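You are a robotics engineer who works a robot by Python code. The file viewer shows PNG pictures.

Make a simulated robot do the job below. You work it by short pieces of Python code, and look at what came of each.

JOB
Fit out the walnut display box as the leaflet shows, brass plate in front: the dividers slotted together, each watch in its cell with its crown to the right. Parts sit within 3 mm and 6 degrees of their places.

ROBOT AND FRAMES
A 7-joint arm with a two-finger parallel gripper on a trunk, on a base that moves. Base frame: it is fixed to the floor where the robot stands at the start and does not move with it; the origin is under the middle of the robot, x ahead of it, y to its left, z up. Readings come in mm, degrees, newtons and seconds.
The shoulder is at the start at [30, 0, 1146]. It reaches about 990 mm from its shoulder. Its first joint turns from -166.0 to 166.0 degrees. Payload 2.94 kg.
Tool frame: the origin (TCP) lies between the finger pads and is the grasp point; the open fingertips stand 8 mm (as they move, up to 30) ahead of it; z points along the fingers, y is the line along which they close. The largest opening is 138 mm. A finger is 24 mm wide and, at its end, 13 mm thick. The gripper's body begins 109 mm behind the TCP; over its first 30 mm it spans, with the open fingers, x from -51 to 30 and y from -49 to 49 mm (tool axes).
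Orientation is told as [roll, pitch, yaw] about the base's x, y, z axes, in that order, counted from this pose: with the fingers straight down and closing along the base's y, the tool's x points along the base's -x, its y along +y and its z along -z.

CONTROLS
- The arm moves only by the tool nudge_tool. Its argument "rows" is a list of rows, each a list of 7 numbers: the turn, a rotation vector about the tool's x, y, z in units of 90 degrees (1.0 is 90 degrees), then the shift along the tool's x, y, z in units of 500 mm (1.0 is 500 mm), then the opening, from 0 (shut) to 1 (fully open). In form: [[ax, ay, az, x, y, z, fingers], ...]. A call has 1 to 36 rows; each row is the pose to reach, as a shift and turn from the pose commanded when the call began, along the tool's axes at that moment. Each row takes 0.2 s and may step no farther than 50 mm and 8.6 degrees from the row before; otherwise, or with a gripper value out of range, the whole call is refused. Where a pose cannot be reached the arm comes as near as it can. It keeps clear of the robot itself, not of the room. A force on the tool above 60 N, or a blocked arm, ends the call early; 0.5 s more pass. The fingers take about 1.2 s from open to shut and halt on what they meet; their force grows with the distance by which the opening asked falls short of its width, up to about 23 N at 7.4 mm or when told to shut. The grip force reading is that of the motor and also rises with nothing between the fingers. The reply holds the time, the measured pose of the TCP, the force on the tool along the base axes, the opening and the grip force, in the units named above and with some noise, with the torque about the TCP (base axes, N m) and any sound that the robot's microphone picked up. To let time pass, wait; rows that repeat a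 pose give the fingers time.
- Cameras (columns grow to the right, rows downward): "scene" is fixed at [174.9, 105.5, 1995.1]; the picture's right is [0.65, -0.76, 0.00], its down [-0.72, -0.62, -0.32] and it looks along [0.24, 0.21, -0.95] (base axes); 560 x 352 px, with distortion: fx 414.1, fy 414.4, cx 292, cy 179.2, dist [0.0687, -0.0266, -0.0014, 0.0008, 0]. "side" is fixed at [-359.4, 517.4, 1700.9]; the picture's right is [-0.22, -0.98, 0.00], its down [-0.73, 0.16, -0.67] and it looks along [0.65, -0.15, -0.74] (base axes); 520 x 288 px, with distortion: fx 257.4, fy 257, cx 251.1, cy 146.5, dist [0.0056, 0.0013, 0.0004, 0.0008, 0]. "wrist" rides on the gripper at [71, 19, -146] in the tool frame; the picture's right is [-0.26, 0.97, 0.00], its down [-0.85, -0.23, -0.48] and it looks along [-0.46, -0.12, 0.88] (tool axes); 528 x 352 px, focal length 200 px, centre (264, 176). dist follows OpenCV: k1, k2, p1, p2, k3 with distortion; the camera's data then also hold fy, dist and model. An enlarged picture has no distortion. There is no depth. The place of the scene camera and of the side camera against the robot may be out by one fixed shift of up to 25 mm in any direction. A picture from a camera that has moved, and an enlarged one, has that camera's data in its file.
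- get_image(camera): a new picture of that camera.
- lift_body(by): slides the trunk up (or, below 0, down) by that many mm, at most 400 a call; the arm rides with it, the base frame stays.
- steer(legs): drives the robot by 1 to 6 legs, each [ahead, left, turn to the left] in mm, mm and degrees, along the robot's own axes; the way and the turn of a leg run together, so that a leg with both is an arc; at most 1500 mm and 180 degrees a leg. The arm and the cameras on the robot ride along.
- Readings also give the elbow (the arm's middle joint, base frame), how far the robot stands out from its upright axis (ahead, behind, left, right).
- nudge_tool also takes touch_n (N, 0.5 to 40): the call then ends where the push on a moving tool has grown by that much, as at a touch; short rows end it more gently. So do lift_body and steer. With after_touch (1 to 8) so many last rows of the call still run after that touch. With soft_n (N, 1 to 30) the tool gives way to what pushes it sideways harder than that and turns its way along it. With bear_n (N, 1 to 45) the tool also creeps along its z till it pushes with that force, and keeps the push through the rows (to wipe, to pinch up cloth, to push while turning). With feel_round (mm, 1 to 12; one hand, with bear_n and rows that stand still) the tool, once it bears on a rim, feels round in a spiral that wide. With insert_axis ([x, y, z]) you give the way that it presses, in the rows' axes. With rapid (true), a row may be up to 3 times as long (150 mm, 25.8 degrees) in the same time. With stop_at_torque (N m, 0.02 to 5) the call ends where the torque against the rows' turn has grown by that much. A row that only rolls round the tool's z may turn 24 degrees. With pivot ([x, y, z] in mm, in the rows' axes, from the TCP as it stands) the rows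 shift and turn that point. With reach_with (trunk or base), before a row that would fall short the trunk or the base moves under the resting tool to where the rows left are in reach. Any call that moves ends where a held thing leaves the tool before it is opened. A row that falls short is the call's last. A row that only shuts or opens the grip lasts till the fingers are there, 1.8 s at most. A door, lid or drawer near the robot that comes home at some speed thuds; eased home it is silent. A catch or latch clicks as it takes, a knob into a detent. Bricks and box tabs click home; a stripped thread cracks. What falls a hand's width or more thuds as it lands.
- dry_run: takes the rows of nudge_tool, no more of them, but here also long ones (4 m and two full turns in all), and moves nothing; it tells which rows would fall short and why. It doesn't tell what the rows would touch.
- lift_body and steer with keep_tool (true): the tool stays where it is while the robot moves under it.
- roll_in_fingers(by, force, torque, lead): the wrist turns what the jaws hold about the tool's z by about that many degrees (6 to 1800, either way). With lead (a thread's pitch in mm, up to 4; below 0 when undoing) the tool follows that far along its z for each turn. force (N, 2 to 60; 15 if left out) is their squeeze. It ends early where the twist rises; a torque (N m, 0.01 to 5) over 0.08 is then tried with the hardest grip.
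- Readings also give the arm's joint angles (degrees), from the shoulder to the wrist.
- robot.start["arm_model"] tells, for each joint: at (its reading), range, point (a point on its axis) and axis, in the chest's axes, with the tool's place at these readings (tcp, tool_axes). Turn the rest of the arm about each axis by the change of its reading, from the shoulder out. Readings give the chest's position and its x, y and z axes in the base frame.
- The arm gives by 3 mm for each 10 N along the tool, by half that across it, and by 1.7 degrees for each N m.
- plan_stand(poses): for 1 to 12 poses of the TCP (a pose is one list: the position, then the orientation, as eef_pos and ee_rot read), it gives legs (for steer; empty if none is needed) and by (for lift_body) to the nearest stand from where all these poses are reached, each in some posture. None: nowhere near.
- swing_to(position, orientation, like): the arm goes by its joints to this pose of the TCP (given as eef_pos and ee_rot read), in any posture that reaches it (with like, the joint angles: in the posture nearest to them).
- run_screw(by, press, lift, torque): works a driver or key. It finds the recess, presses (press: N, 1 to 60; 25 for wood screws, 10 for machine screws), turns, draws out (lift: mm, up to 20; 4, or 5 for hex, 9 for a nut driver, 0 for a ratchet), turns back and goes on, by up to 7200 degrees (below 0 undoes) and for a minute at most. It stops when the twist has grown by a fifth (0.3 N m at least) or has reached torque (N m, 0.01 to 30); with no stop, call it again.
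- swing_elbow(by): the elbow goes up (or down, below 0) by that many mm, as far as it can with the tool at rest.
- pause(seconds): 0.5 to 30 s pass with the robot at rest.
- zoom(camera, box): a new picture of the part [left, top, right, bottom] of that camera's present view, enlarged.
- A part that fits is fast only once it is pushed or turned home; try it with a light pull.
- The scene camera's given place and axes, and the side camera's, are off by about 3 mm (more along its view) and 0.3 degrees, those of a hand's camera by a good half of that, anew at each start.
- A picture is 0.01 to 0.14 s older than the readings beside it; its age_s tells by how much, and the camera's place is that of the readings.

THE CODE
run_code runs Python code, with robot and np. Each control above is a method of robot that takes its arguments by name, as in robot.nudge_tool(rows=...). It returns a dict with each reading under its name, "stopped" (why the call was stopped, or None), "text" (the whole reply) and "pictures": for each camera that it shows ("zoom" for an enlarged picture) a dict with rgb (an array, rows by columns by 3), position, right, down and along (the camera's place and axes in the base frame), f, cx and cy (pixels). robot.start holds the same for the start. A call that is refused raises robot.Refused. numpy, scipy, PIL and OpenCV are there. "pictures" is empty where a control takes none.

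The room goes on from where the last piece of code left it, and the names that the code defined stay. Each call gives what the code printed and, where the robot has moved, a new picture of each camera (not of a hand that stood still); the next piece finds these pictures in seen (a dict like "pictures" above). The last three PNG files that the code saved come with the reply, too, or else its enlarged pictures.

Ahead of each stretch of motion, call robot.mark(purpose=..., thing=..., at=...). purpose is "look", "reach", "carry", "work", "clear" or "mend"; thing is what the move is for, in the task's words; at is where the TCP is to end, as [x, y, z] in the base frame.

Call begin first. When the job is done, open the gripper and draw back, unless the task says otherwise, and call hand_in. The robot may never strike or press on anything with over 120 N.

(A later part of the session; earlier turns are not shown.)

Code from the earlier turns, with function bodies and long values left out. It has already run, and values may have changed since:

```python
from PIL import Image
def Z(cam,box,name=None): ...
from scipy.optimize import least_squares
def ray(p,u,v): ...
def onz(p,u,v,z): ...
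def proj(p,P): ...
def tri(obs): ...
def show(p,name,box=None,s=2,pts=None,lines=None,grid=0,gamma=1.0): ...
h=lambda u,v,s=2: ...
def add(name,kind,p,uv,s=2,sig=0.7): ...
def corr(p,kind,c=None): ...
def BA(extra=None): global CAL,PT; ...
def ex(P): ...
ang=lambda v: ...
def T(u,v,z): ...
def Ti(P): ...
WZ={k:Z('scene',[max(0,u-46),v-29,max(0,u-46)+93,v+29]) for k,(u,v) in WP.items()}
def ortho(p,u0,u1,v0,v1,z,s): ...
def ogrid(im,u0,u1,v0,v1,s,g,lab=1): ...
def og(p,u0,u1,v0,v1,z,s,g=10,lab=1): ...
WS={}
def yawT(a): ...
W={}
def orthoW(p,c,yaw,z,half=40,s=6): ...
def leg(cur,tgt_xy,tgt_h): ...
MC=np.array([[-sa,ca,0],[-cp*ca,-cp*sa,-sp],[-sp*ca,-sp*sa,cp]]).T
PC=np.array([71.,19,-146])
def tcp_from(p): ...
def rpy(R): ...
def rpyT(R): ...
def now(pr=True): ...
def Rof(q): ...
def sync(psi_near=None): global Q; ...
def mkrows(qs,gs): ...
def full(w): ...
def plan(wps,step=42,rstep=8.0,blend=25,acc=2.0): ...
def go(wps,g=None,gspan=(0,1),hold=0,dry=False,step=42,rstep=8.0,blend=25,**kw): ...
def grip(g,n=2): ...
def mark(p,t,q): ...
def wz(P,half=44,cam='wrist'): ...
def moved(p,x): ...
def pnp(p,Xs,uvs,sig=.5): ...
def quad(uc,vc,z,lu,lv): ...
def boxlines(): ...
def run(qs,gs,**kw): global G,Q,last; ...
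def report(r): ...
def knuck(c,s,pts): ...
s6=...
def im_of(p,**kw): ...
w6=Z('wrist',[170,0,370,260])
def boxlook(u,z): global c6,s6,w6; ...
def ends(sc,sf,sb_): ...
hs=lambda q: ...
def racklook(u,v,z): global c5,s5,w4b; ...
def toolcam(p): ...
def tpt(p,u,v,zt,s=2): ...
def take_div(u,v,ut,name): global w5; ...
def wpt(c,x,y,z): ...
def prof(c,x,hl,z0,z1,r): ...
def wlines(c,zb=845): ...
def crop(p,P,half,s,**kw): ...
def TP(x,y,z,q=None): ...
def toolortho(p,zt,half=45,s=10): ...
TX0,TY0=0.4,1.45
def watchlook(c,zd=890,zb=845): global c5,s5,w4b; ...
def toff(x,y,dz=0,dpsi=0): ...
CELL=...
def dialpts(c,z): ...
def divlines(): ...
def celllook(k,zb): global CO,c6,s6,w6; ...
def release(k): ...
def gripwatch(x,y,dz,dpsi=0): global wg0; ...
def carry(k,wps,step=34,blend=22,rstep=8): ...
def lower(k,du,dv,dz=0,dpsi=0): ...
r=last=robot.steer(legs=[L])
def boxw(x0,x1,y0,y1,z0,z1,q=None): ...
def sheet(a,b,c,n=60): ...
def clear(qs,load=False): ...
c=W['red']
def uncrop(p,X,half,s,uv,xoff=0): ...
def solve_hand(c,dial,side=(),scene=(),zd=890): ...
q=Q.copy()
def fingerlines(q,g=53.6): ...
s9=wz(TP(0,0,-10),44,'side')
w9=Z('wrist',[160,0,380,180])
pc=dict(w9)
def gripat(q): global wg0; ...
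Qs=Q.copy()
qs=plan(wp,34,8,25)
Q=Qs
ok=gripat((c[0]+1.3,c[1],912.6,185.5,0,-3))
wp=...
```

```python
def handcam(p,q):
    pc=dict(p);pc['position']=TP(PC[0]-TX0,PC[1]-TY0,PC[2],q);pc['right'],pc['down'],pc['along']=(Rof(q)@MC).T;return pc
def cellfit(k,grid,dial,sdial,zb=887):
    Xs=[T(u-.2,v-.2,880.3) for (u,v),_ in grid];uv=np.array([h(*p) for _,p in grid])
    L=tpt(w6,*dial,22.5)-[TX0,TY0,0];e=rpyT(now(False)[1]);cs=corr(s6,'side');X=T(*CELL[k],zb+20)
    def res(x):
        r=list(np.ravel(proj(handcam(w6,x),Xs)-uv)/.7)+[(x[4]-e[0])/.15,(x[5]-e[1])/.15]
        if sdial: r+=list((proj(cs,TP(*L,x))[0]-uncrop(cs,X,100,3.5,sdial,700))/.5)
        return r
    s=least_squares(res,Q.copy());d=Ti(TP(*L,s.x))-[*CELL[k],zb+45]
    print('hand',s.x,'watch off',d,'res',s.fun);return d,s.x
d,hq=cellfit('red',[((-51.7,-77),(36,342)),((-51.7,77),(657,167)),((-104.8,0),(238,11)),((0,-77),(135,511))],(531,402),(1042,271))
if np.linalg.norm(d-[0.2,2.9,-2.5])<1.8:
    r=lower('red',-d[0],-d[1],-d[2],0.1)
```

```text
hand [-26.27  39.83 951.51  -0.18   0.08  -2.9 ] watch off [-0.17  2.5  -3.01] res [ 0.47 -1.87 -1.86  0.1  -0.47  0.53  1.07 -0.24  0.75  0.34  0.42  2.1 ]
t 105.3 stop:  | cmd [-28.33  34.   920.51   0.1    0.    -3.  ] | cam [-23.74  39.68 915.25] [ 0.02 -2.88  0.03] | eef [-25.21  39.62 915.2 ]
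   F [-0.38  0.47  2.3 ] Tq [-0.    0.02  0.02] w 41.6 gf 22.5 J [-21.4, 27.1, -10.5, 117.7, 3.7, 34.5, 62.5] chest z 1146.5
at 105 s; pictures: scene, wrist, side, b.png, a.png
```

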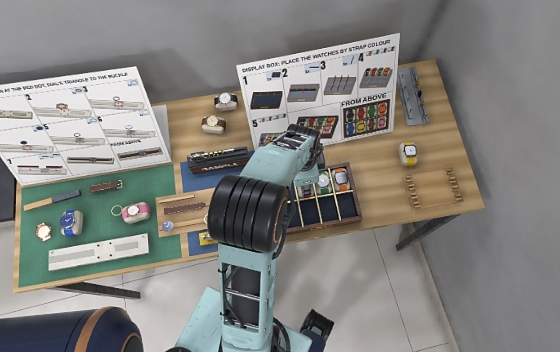

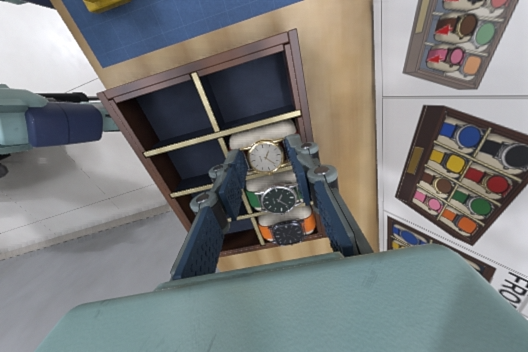

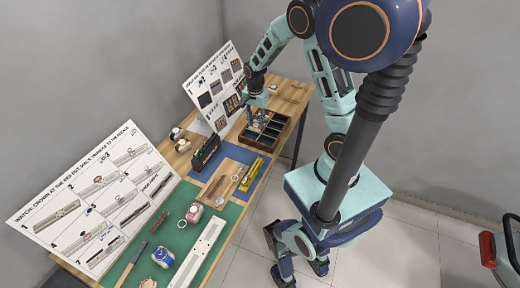

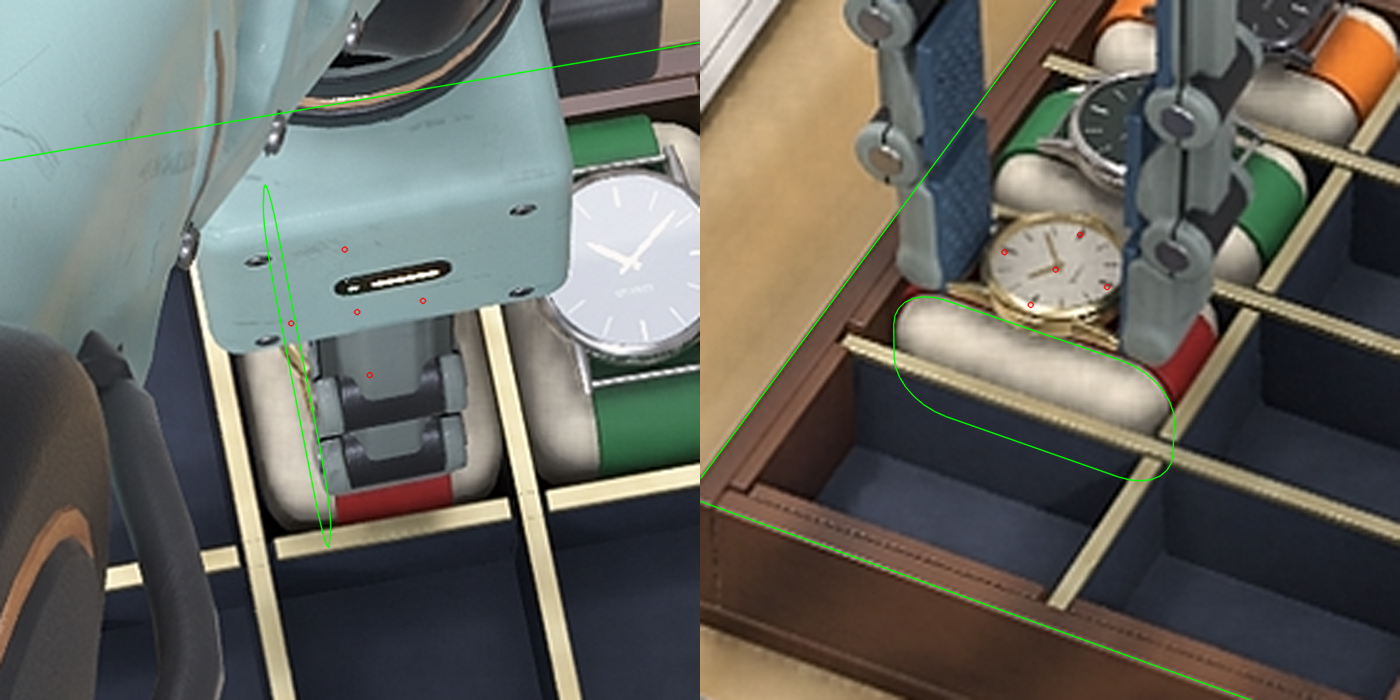

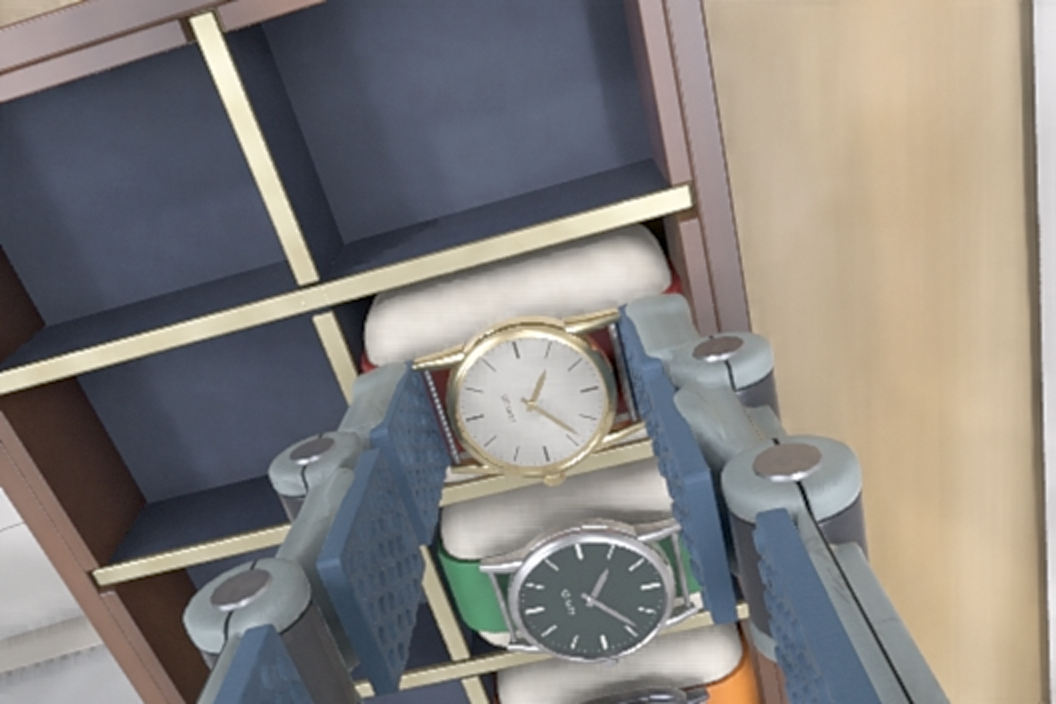

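```python
c=W['black']
wb_=[(Q[0],Q[1],975,0,0,-3),(-240,80,1015,65),(-265,220,1015,89),(-245,345,975,89),(c[0]-1,c[1],950,89),(c[0]-1,c[1],926,89)]
qs=plan(wb_,40,8,25);print(len(qs));clear(qs);go(wb_,step=40,dry=True)
Qs=Q.copy();Q=full((c[0],c[1],912,89))
wp=[(c[0],c[1],945,89),(-245,343,985,89),(-262,220,1047,100),(-235,90,1047,130),(-79.8,34.4,1010,180),(-79.8,34.4,957,180)]
qs=plan(wp,34,8,25);print(len(qs));clear(qs,True);print(qs[:7]);Q=Qs
```

```text
20
   ('sample', 'fing') (24.0, [-251.0, 144.0, 1015.0, 76.0])
   ('leaf1', 'body') (15.2, [-211.0, 347.0, 928.0, 89.0])
   ('leaf1', 'wrist') (17.3, [-211.0, 347.0, 926.0, 89.0])
20 every row is in reach
20
   ('leaf1', 'body') (15.1, [-210.0, 347.0, 924.0, 89.0])
   ('leaf1', 'wrist') (14.8, [-210.0, 347.0, 924.0, 89.0])
   ('sample', 'load') (18.9, [-258.0, 199.0, 1047.0, 105.0])
[[-209.56  346.85  923.62   89.      0.      0.  ]
 [-216.35  346.11  950.51   89.      0.      0.  ]
 [-236.69  342.16  976.24   89.16    0.      0.  ]
 [-248.18  319.97  996.61   91.06    0.      0.  ]
 [-252.25  290.55 1011.44   93.69    0.      0.  ]
 [-256.31  261.14 1026.26   96.32    0.      0.  ]
 [-259.92  231.42 1040.51   99.18    0.      0.  ]]
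at 105 s; pictures: scene, wrist, side
```

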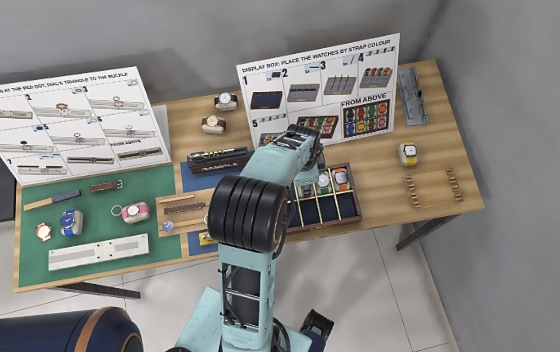

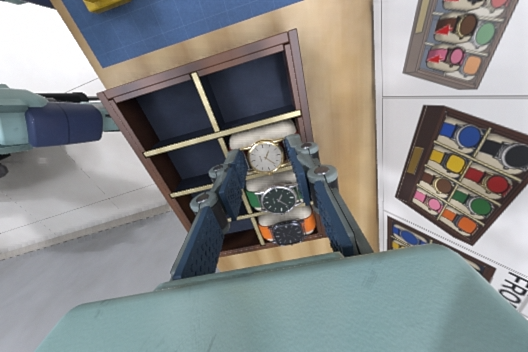

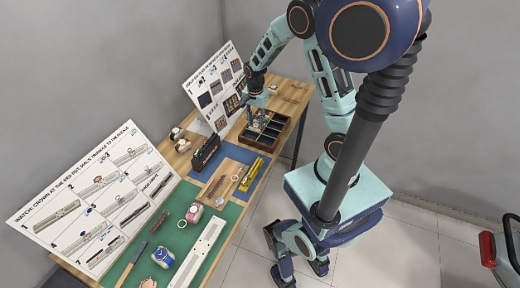

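```python
release('red')
mark('reach','black watch',(c[0],c[1],912))
go(wb_,step=40,hold=1)
watchlook(c)
```

```text
t 106.0 stop:  | cmd [-28.33  34.   920.51   0.1    0.    -3.  ] | cam [-23.7   39.31 914.  ] [-0.04 -2.9   0.09] | eef [-24.88  40.02 916.6 ]
   F [-0.15 -0.18  1.89] Tq [ 0.03 -0.02  0.02] w 53.7 gf 0.1 J [-21.3, 27.1, -10.5, 117.7, 3.8, 34.4, 62.4] chest z 1146.4
t 110.4 stop:  | cmd [-210.56  346.85  926.     89.      0.      0.  ] | cam [-207.77  352.    921.03] [ 0.04 -0.19 88.66] | eef [-209.03  352.26  921.9 ]
   F [-0.3  -0.11 -0.6 ] Tq [0.   0.01 0.02] w 53.7 gf 0.1 J [-33.4, 70.4, 10.3, 32.2, -9.9, 77.7, 3.8] chest z 1146.5
at 110 s; pictures: scene, wrist, side, b.png, a.png
```

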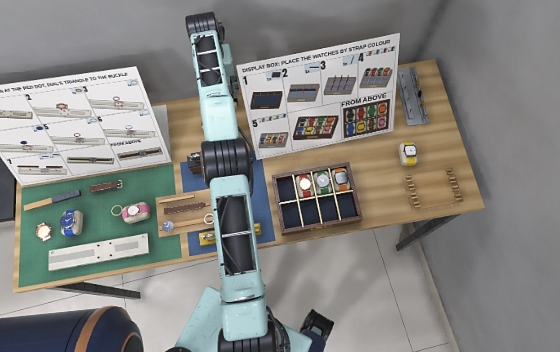

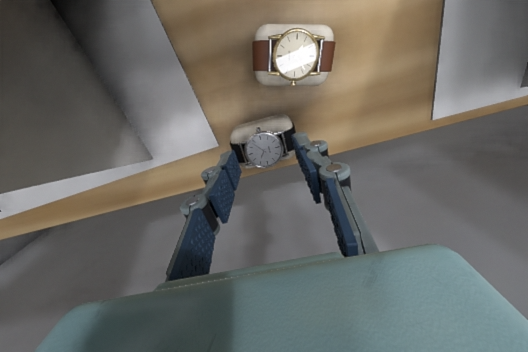

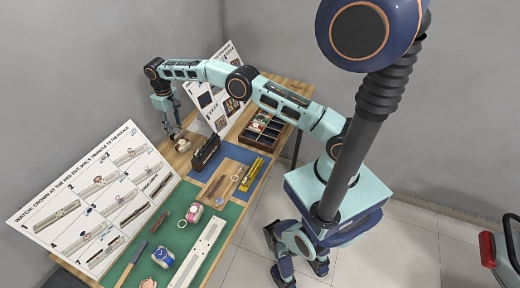

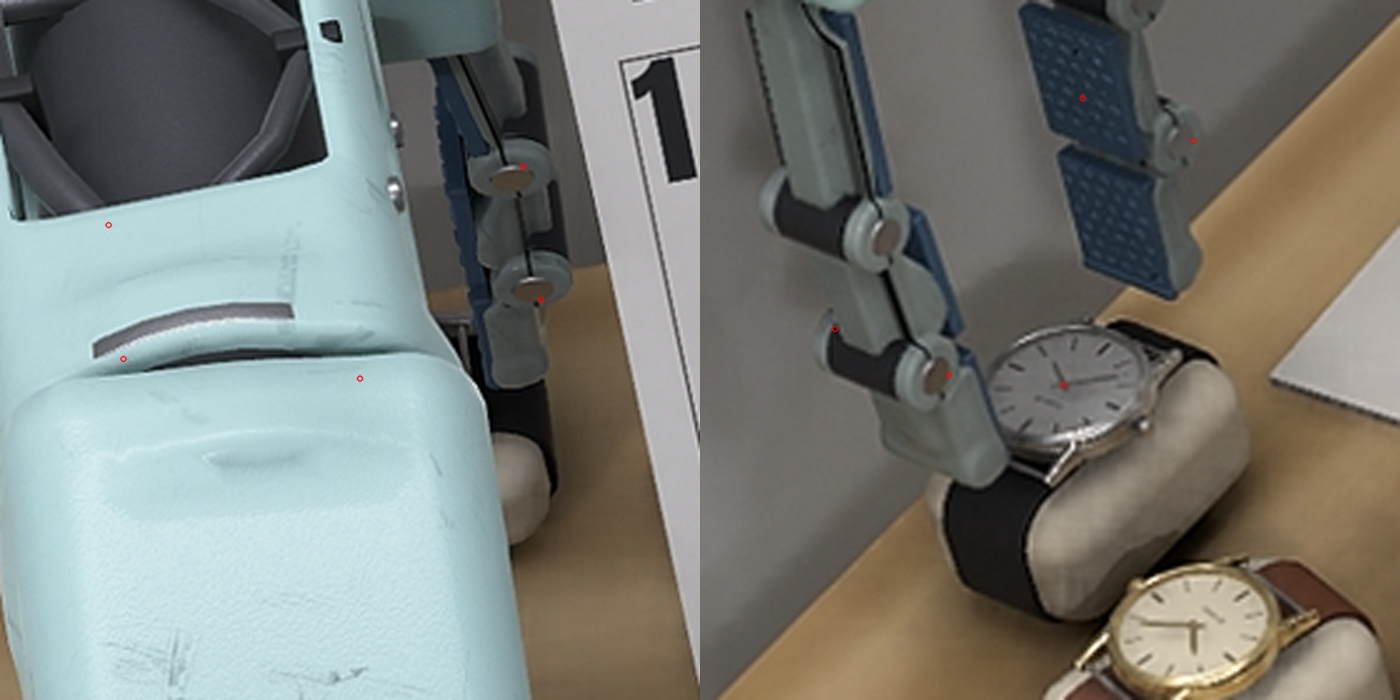

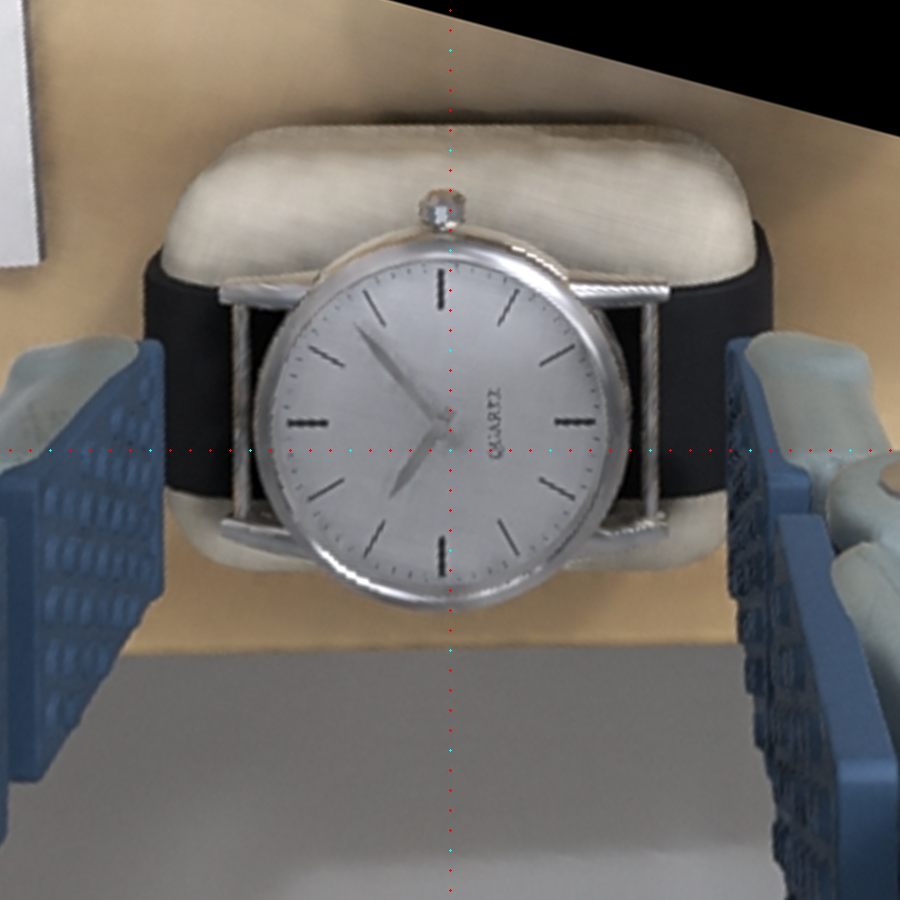

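```python
Hx=solve_hand(c,(441.5,422.5),side=[(1,1,(936,378)),(1,-1,(1181,141))],scene=[(1,-1,(535,289))])
Q[:3]=Hx
ok=gripat((c[0],c[1],912.3,89.1));print(ok)
```

```text
hand [-210.21  349.98  924.75] minus Q [ 0.35  3.13 -1.25] minus watch [-0.65  3.13] res [-0.02  0.09  0.06 -0.64 -0.29  0.51  0.08  0.1 ] sd [0.18 0.3  0.46]
t 111.8 stop:  | cmd [-209.56  346.85  912.3    89.1     0.      0.  ] | cam [-207.09  348.15  908.77] [-0.05 -0.2  88.77] | eef [-207.22  348.44  909.3 ]
   F [ 0.57 -0.7  -0.1 ] Tq [-0.01 -0.01 -0.01] w 53.7 gf 0.2 J [-33.0, 70.0, 10.2, 35.3, -9.9, 75.0, 3.9] chest z 1146.5
t 113.2 stop:  | cmd [-209.56  346.85  912.3    89.1     0.      0.  ] | cam [-206.57  348.78  908.3 ] [-0.05 -0.23 89.25] | eef [-207.37  348.46  909.3 ]
   F [ 0.12 -0.03 -0.1 ] Tq [-0.01 -0.01  0.02] w 45.6 gf 22.0 J [-33.0, 70.0, 10.3, 35.4, -10.0, 75.0, 3.4] chest z 1146.5
True
at 113 s; pictures: scene, wrist, side, c.png
```

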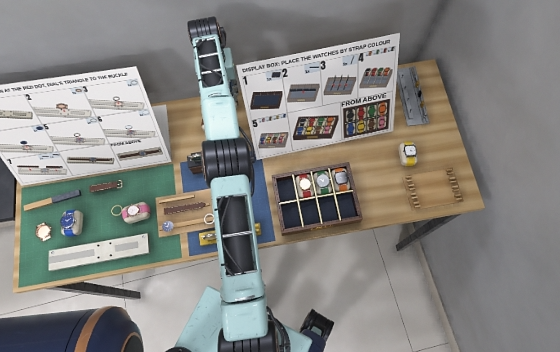

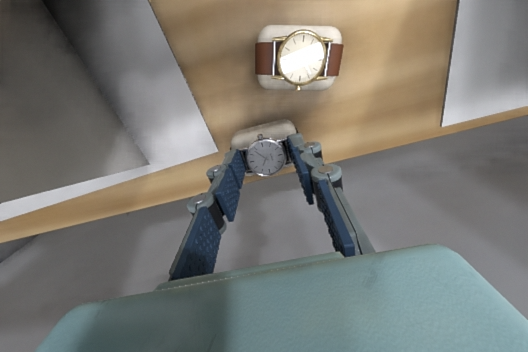

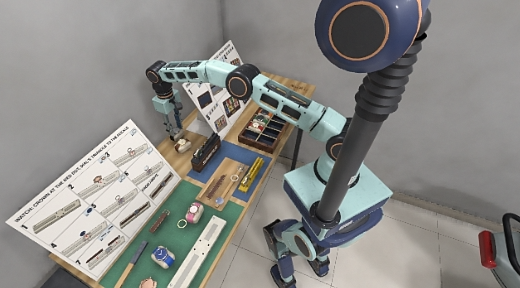

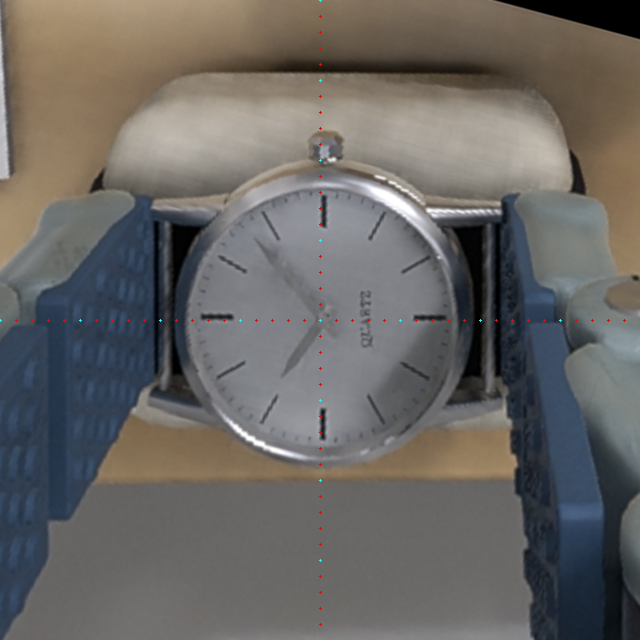

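```python
wp=[(c[0],c[1],950,89.1),(-245,343,990,89.1),(-262,220,1047,100),(-235,90,1047,130),(-79.5,37.5,1010,180),(-79.5,37.5,956,180)]
carry('black',wp,blend=25)
celllook('black',887)
```

```text
t 118.1 stop:  | cmd [-79.5  37.5 956.  180.    0.    0. ] | cam [-74.83  39.51 951.74] [  0.04  -0.12 179.64] | eef [-76.71  39.94 952.1 ]
   F [0.01 0.14 0.1 ] Tq [-0.03 -0.01  0.03] w 45.6 gf 22.0 J [1.7, 22.2, 22.0, 119.4, -12.4, 40.6, -98.0] chest z 1146.5
at 118 s; pictures: scene, wrist, side, b.png, a.png
```

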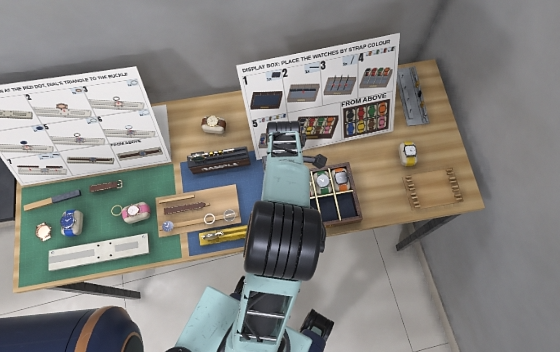

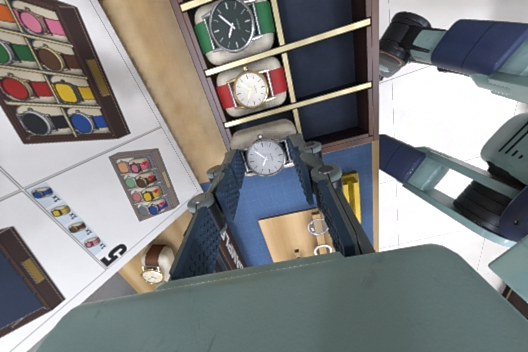

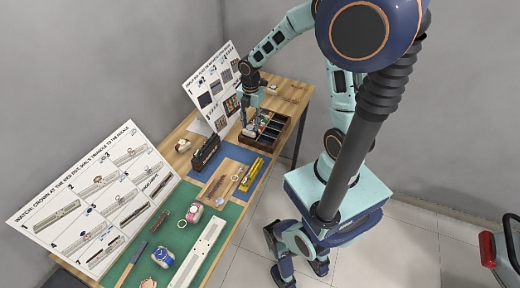

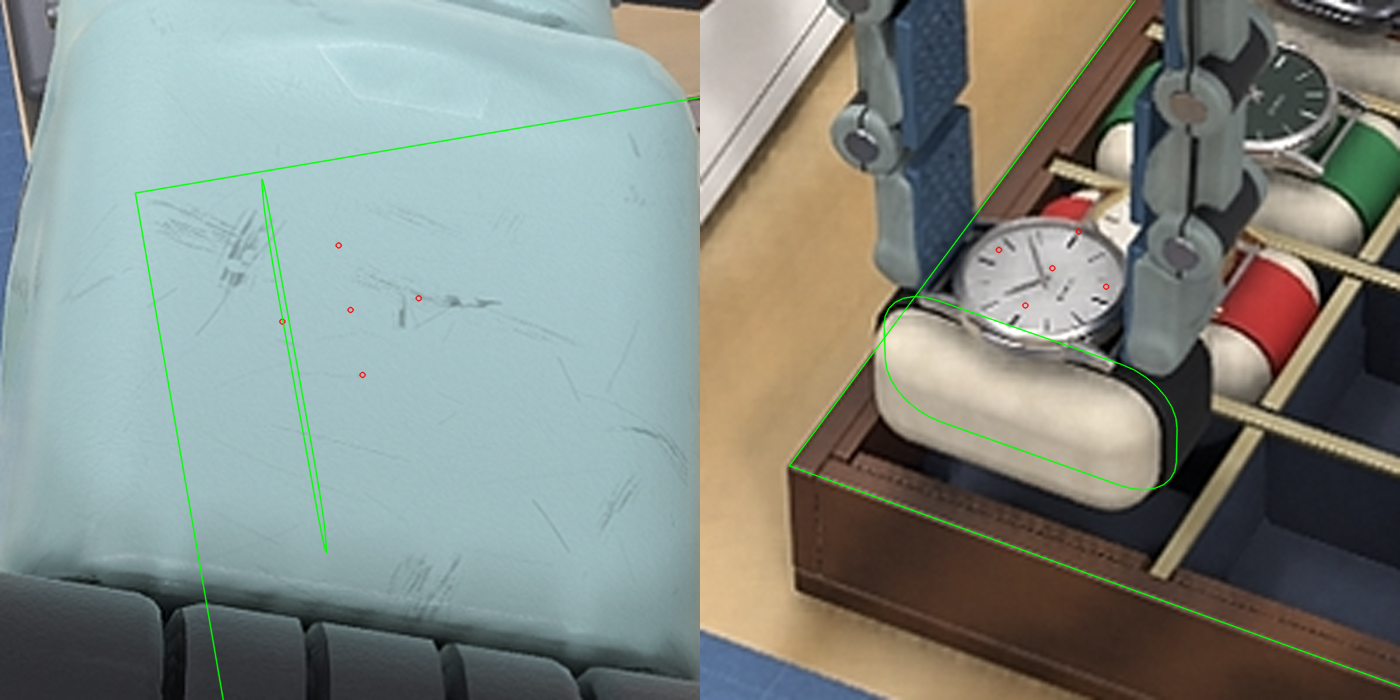

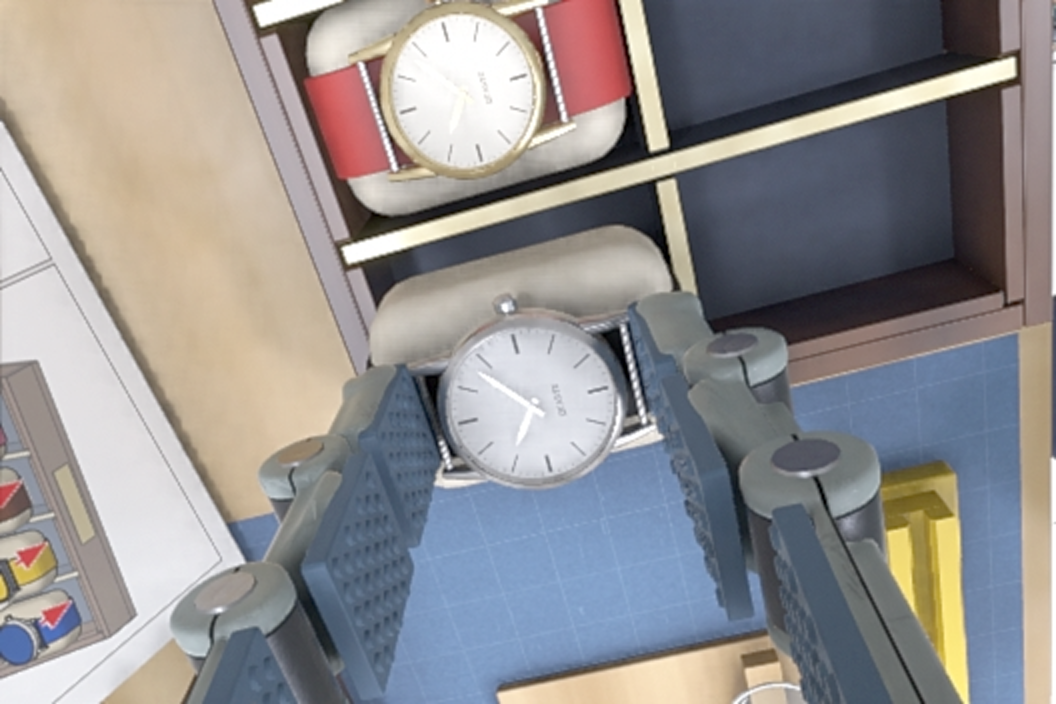

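```python
d,hq=cellfit('black',[((-51.7,77),(344,255)),((-51.7,-77),(1016,67)),((0,77),(257,16)),((-48.2,0),(659,150)),((-55.2,0),(665,181))],(533,405),(1043,281))
d2,hq2=cellfit('black',[((-51.7,77),(344,255)),((-51.7,-77),(1016,67)),((0,77),(257,16)),((-48.2,0),(659,150)),((-55.2,0),(665,181))],(533,405),None)
w9=Z('wrist',[160,0,400,160]);show(handcam(w9,hq),'a.png',lines=boxlines()[:2]+divlines(),gamma=.7)
```

```text
hand [-80.42  38.92 952.36 179.84  -0.    -0.15] watch off [-2.67  0.66 -2.14] res [-0.5  -0.65 -1.09  0.32 -0.03  0.99  1.05 -0.49  0.99 -0.32 -0.3  -0.19  0.19  0.65]
hand [-80.53  38.88 952.01 179.86  -0.    -0.12] watch off [-2.76  0.62 -2.5 ] res [-0.86 -0.56 -0.7   0.35 -0.46  0.79  1.04 -0.44  0.99 -0.24 -0.3   0.06]
at 118 s; pictures: a.png
```

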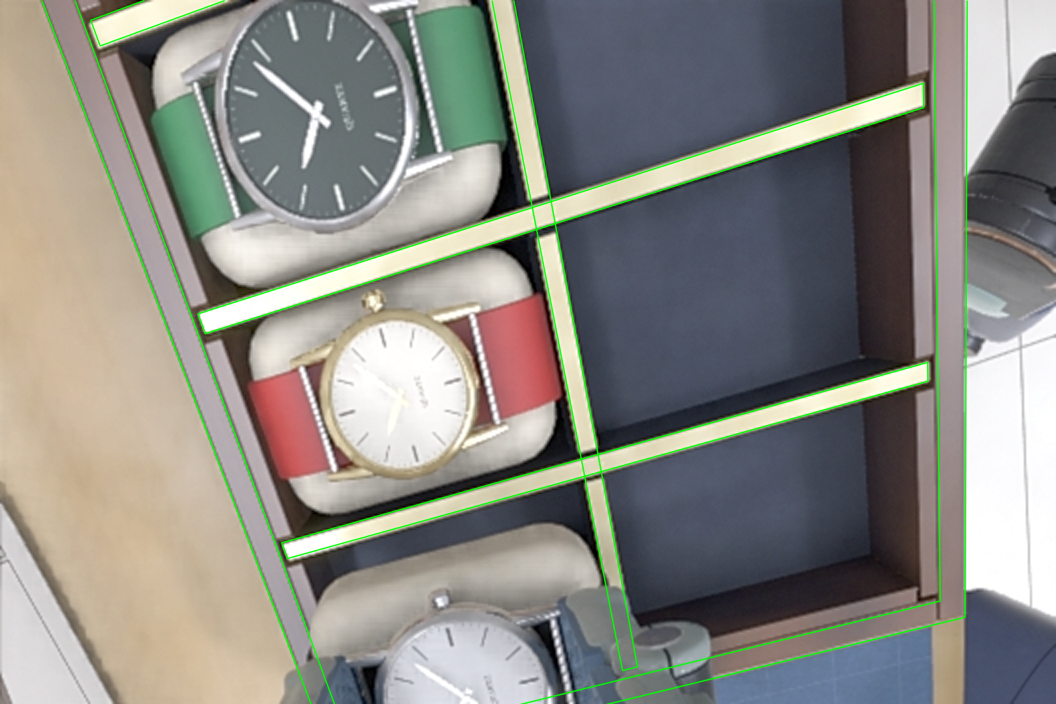

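```python
def lower(k,du,dv,dz=0,dpsi=0):
    q=Q+[du,dv,0,dpsi,0,0]
    r=go([q+[0,0,min(-1,-3.5+dz),0,0,0],q+[0,0,-37.5+dz,0,0,0]],step=6,blend=1,touch_n=4)
    celllook(k,852);return r
r=lower('black',-d[0]-0.2,-d[1],-d[2],0.1)
```

```text
t 120.1 stop:  | cmd [-77.03  36.84 920.64 180.1    0.     0.  ] | cam [-71.33  39.77 916.83] [ -0.03  -0.1  179.63] | eef [-74.14  40.1  917.4 ]
   F [-0.23 -0.83  0.  ] Tq [ 0.    0.03 -0.03] w 45.6 gf 22.0 J [0.5, 26.5, 20.2, 120.2, -15.1, 35.7, -96.0] chest z 1146.5
at 120 s; pictures: scene, wrist, side, b.png, a.png
```

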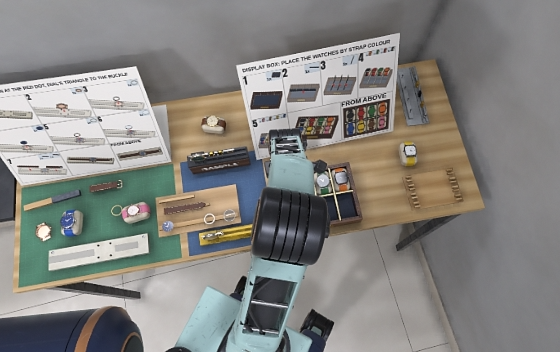

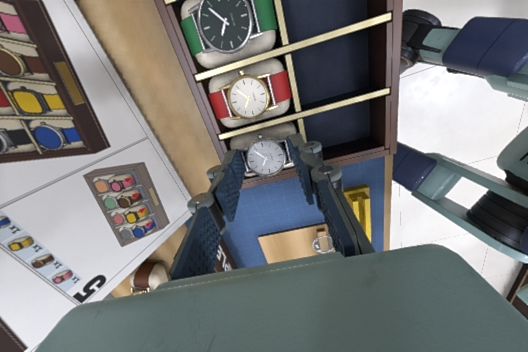

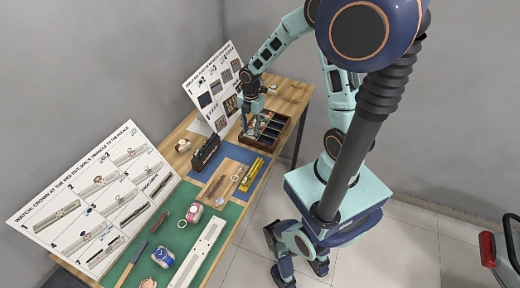

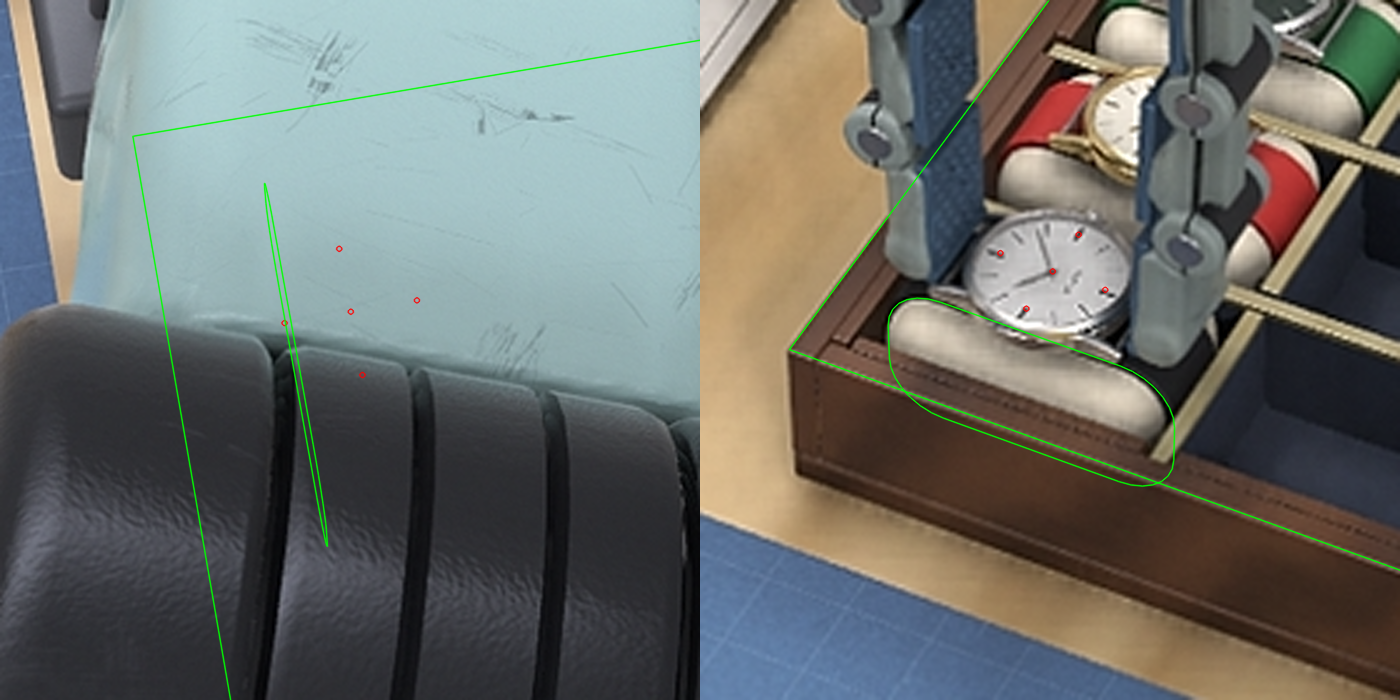

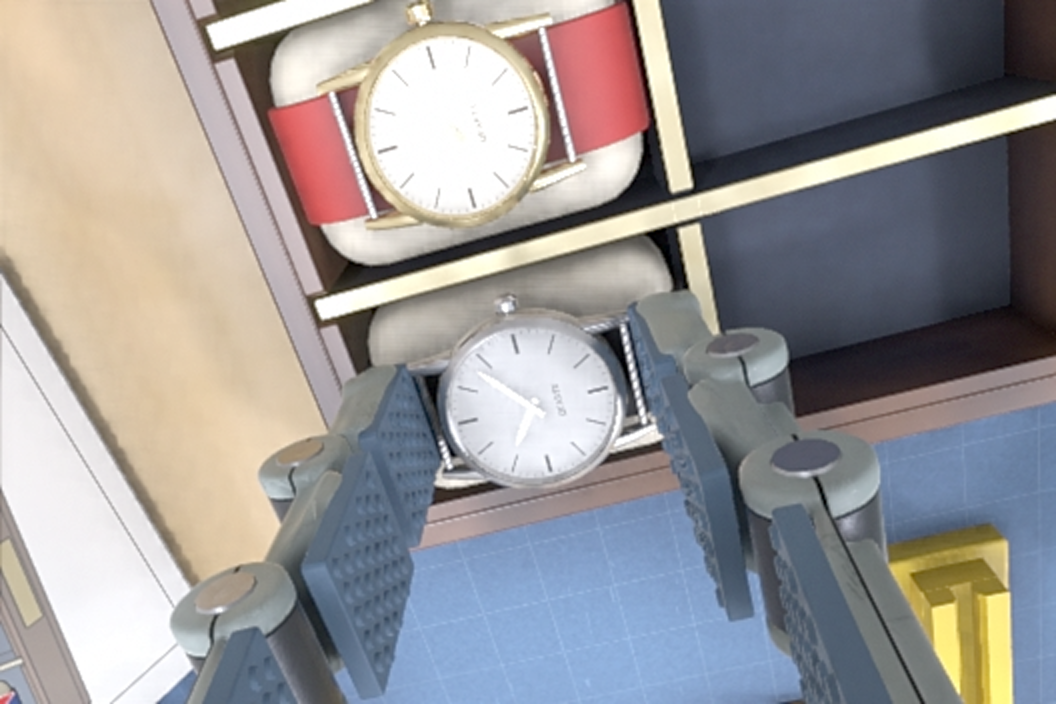

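```python
release('black')
c=W['pink']
mark('reach','pink watch',(c[0],c[1],912))
wp=[(Q[0],Q[1],975,Q[3]),(c[0],c[1],975,c[2]),(c[0],c[1],926,c[2])]
clear(plan(wp,42,8,25))
go(wp,step=42,hold=1)
watchlook(c)
k='pink';P=T(c[0],c[1],870)
Image.fromarray(np.hstack([crop(corr(WZ[k],'scene'),P,100,3.5,lines=wlines(c)),crop(corr(WS[k],'side'),P,70,5,lines=wlines(c))])).save('c.png')
```

```text
t 120.6 stop:  | cmd [-77.03  36.84 920.64 180.1    0.     0.  ] | cam [-72.97  39.55 916.65] [  -0.03   -0.2  -179.98] | eef [-74.26  40.26 917.4 ]
   F [0.31 0.05 0.02] Tq [-0.03  0.    0.03] w 53.5 gf 0.0 J [0.5, 26.5, 20.3, 120.2, -15.2, 35.7, -96.3] chest z 1146.5
t 124.1 stop:  | cmd [-497.26   48.42  926.     97.      0.      0.  ] | cam [-493.66   49.77  923.23] [ 0.04 -0.36 97.1 ] | eef [-495.02   49.56  923.2 ]
   F [ 1.22 -0.55  0.  ] Tq [ 0.03 -0.03  0.02] w 53.5 gf 0.0 J [-61.0, 33.8, 14.0, 104.2, -11.4, 43.0, 37.5] chest z 1146.5
at 124 s; pictures: scene, wrist, side, b.png, a.png, c.png
```

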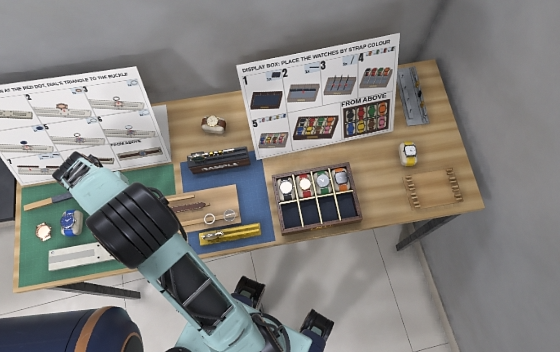

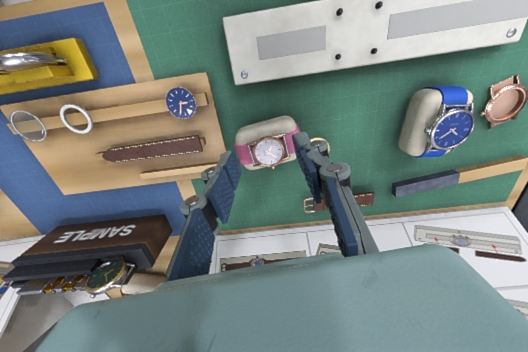

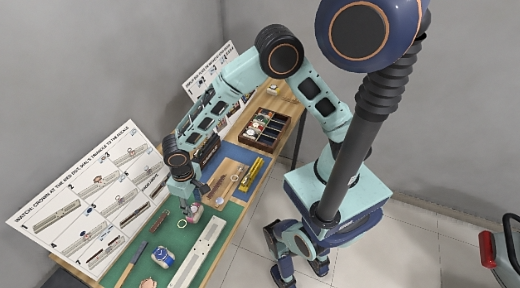

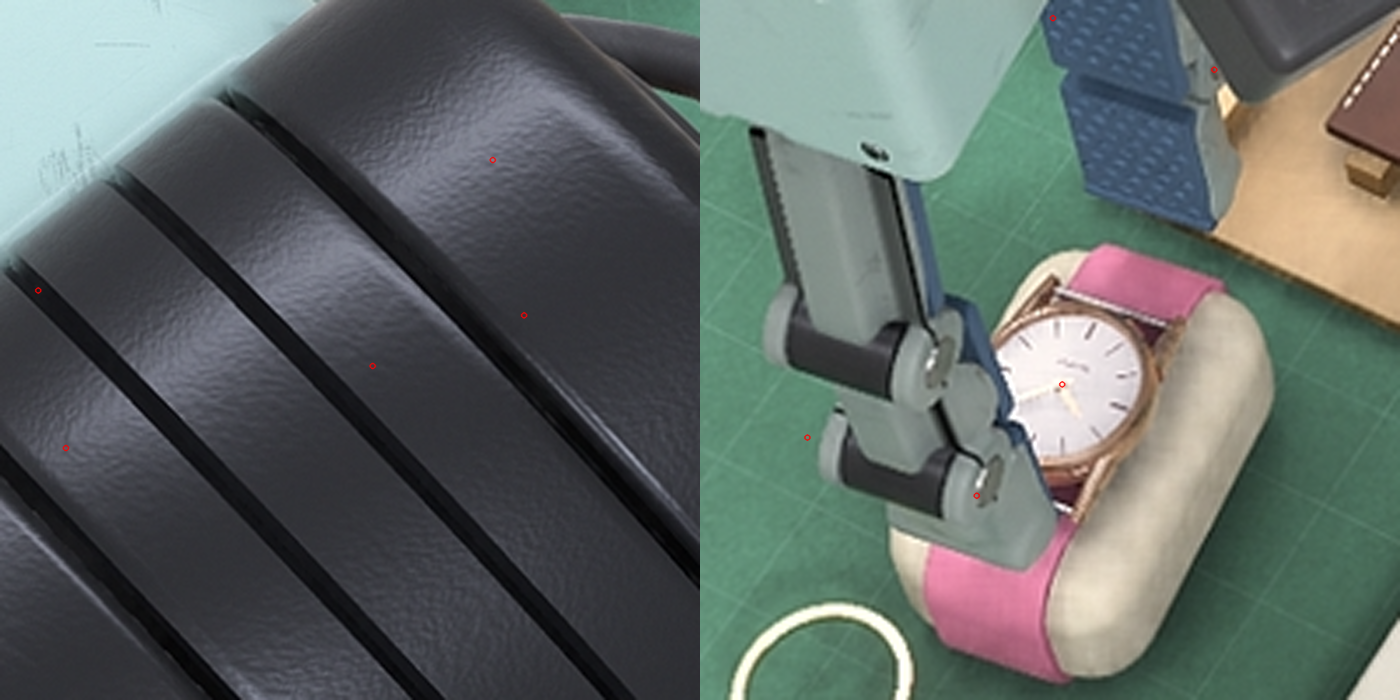

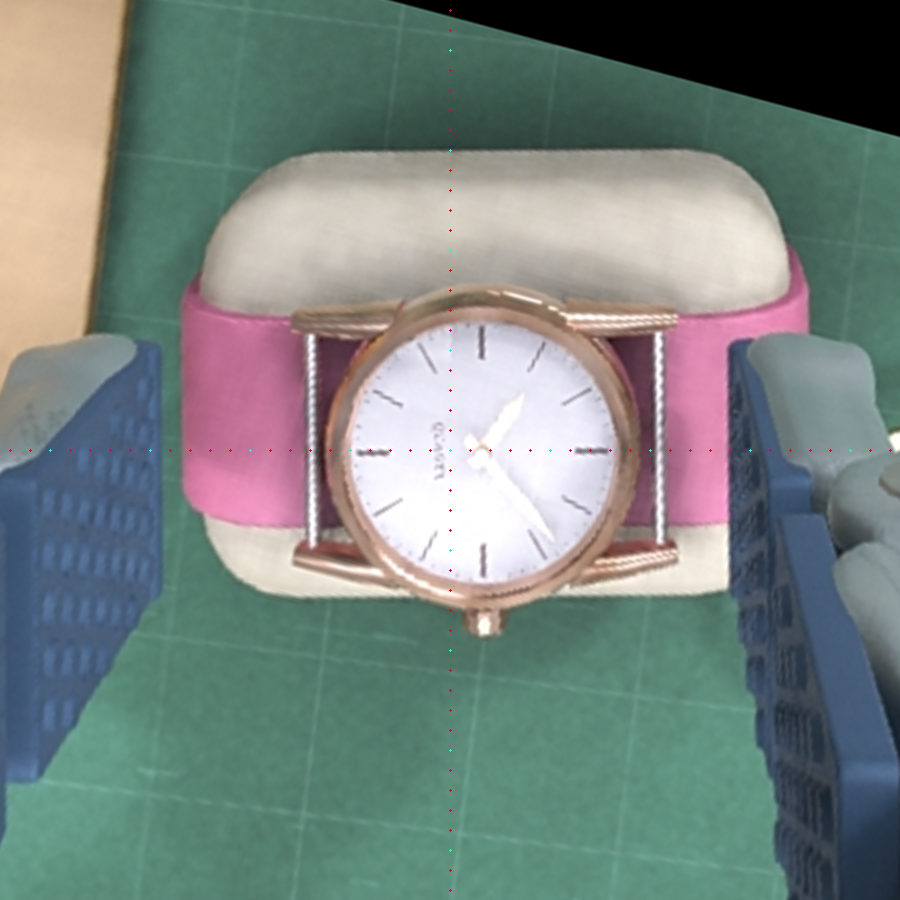

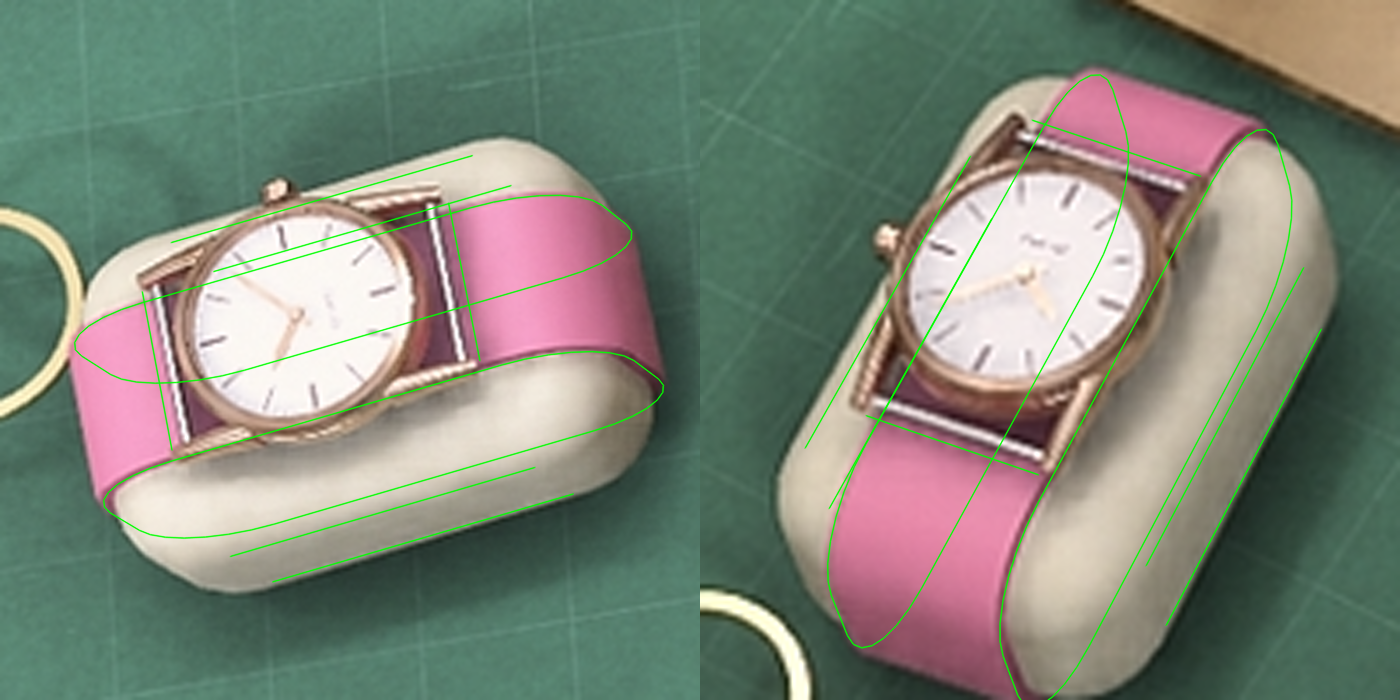

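```python
Hx=solve_hand(c,(482.5,452),side=[(1,1,(990,481))])
if np.linalg.norm(Hx-Q[:3])<6:
    Q[:3]=Hx
    ok=gripat((c[0],c[1],912.1,97.3));print(ok)
```

```text
hand [-493.85   49.08  924.04] minus Q [ 3.41  0.66 -1.96] minus watch [3.41 0.66] res [ 0.15  0.45 -0.43 -0.2 ] sd [0.3  0.54 1.21]
t 125.6 stop:  | cmd [-497.26   48.42  912.1    97.3     0.      0.  ] | cam [-497.58   49.42  911.34] [ 0.18 -0.4  97.01] | eef [-496.64   47.74  912.3 ]
   F [0.53 0.3  0.3 ] Tq [-0.03  0.01  0.03] w 53.5 gf 0.1 J [-61.6, 35.2, 13.6, 104.2, -11.8, 41.6, 38.2] chest z 1146.5
t 127.1 stop:  | cmd [-497.26   48.42  912.1    97.3     0.      0.  ] | cam [-495.78   47.3   911.39] [ 0.13 -0.18 96.95] | eef [-499.31   48.01  913.1 ]
   F [ 0.03 -0.04  1.22] Tq [-0.02  0.01 -0.01] w 31.6 gf 22.4 J [-61.6, 35.1, 13.7, 104.2, -11.8, 41.8, 38.1] chest z 1146.5
False
at 127 s; pictures: scene, wrist, side, c.png
```

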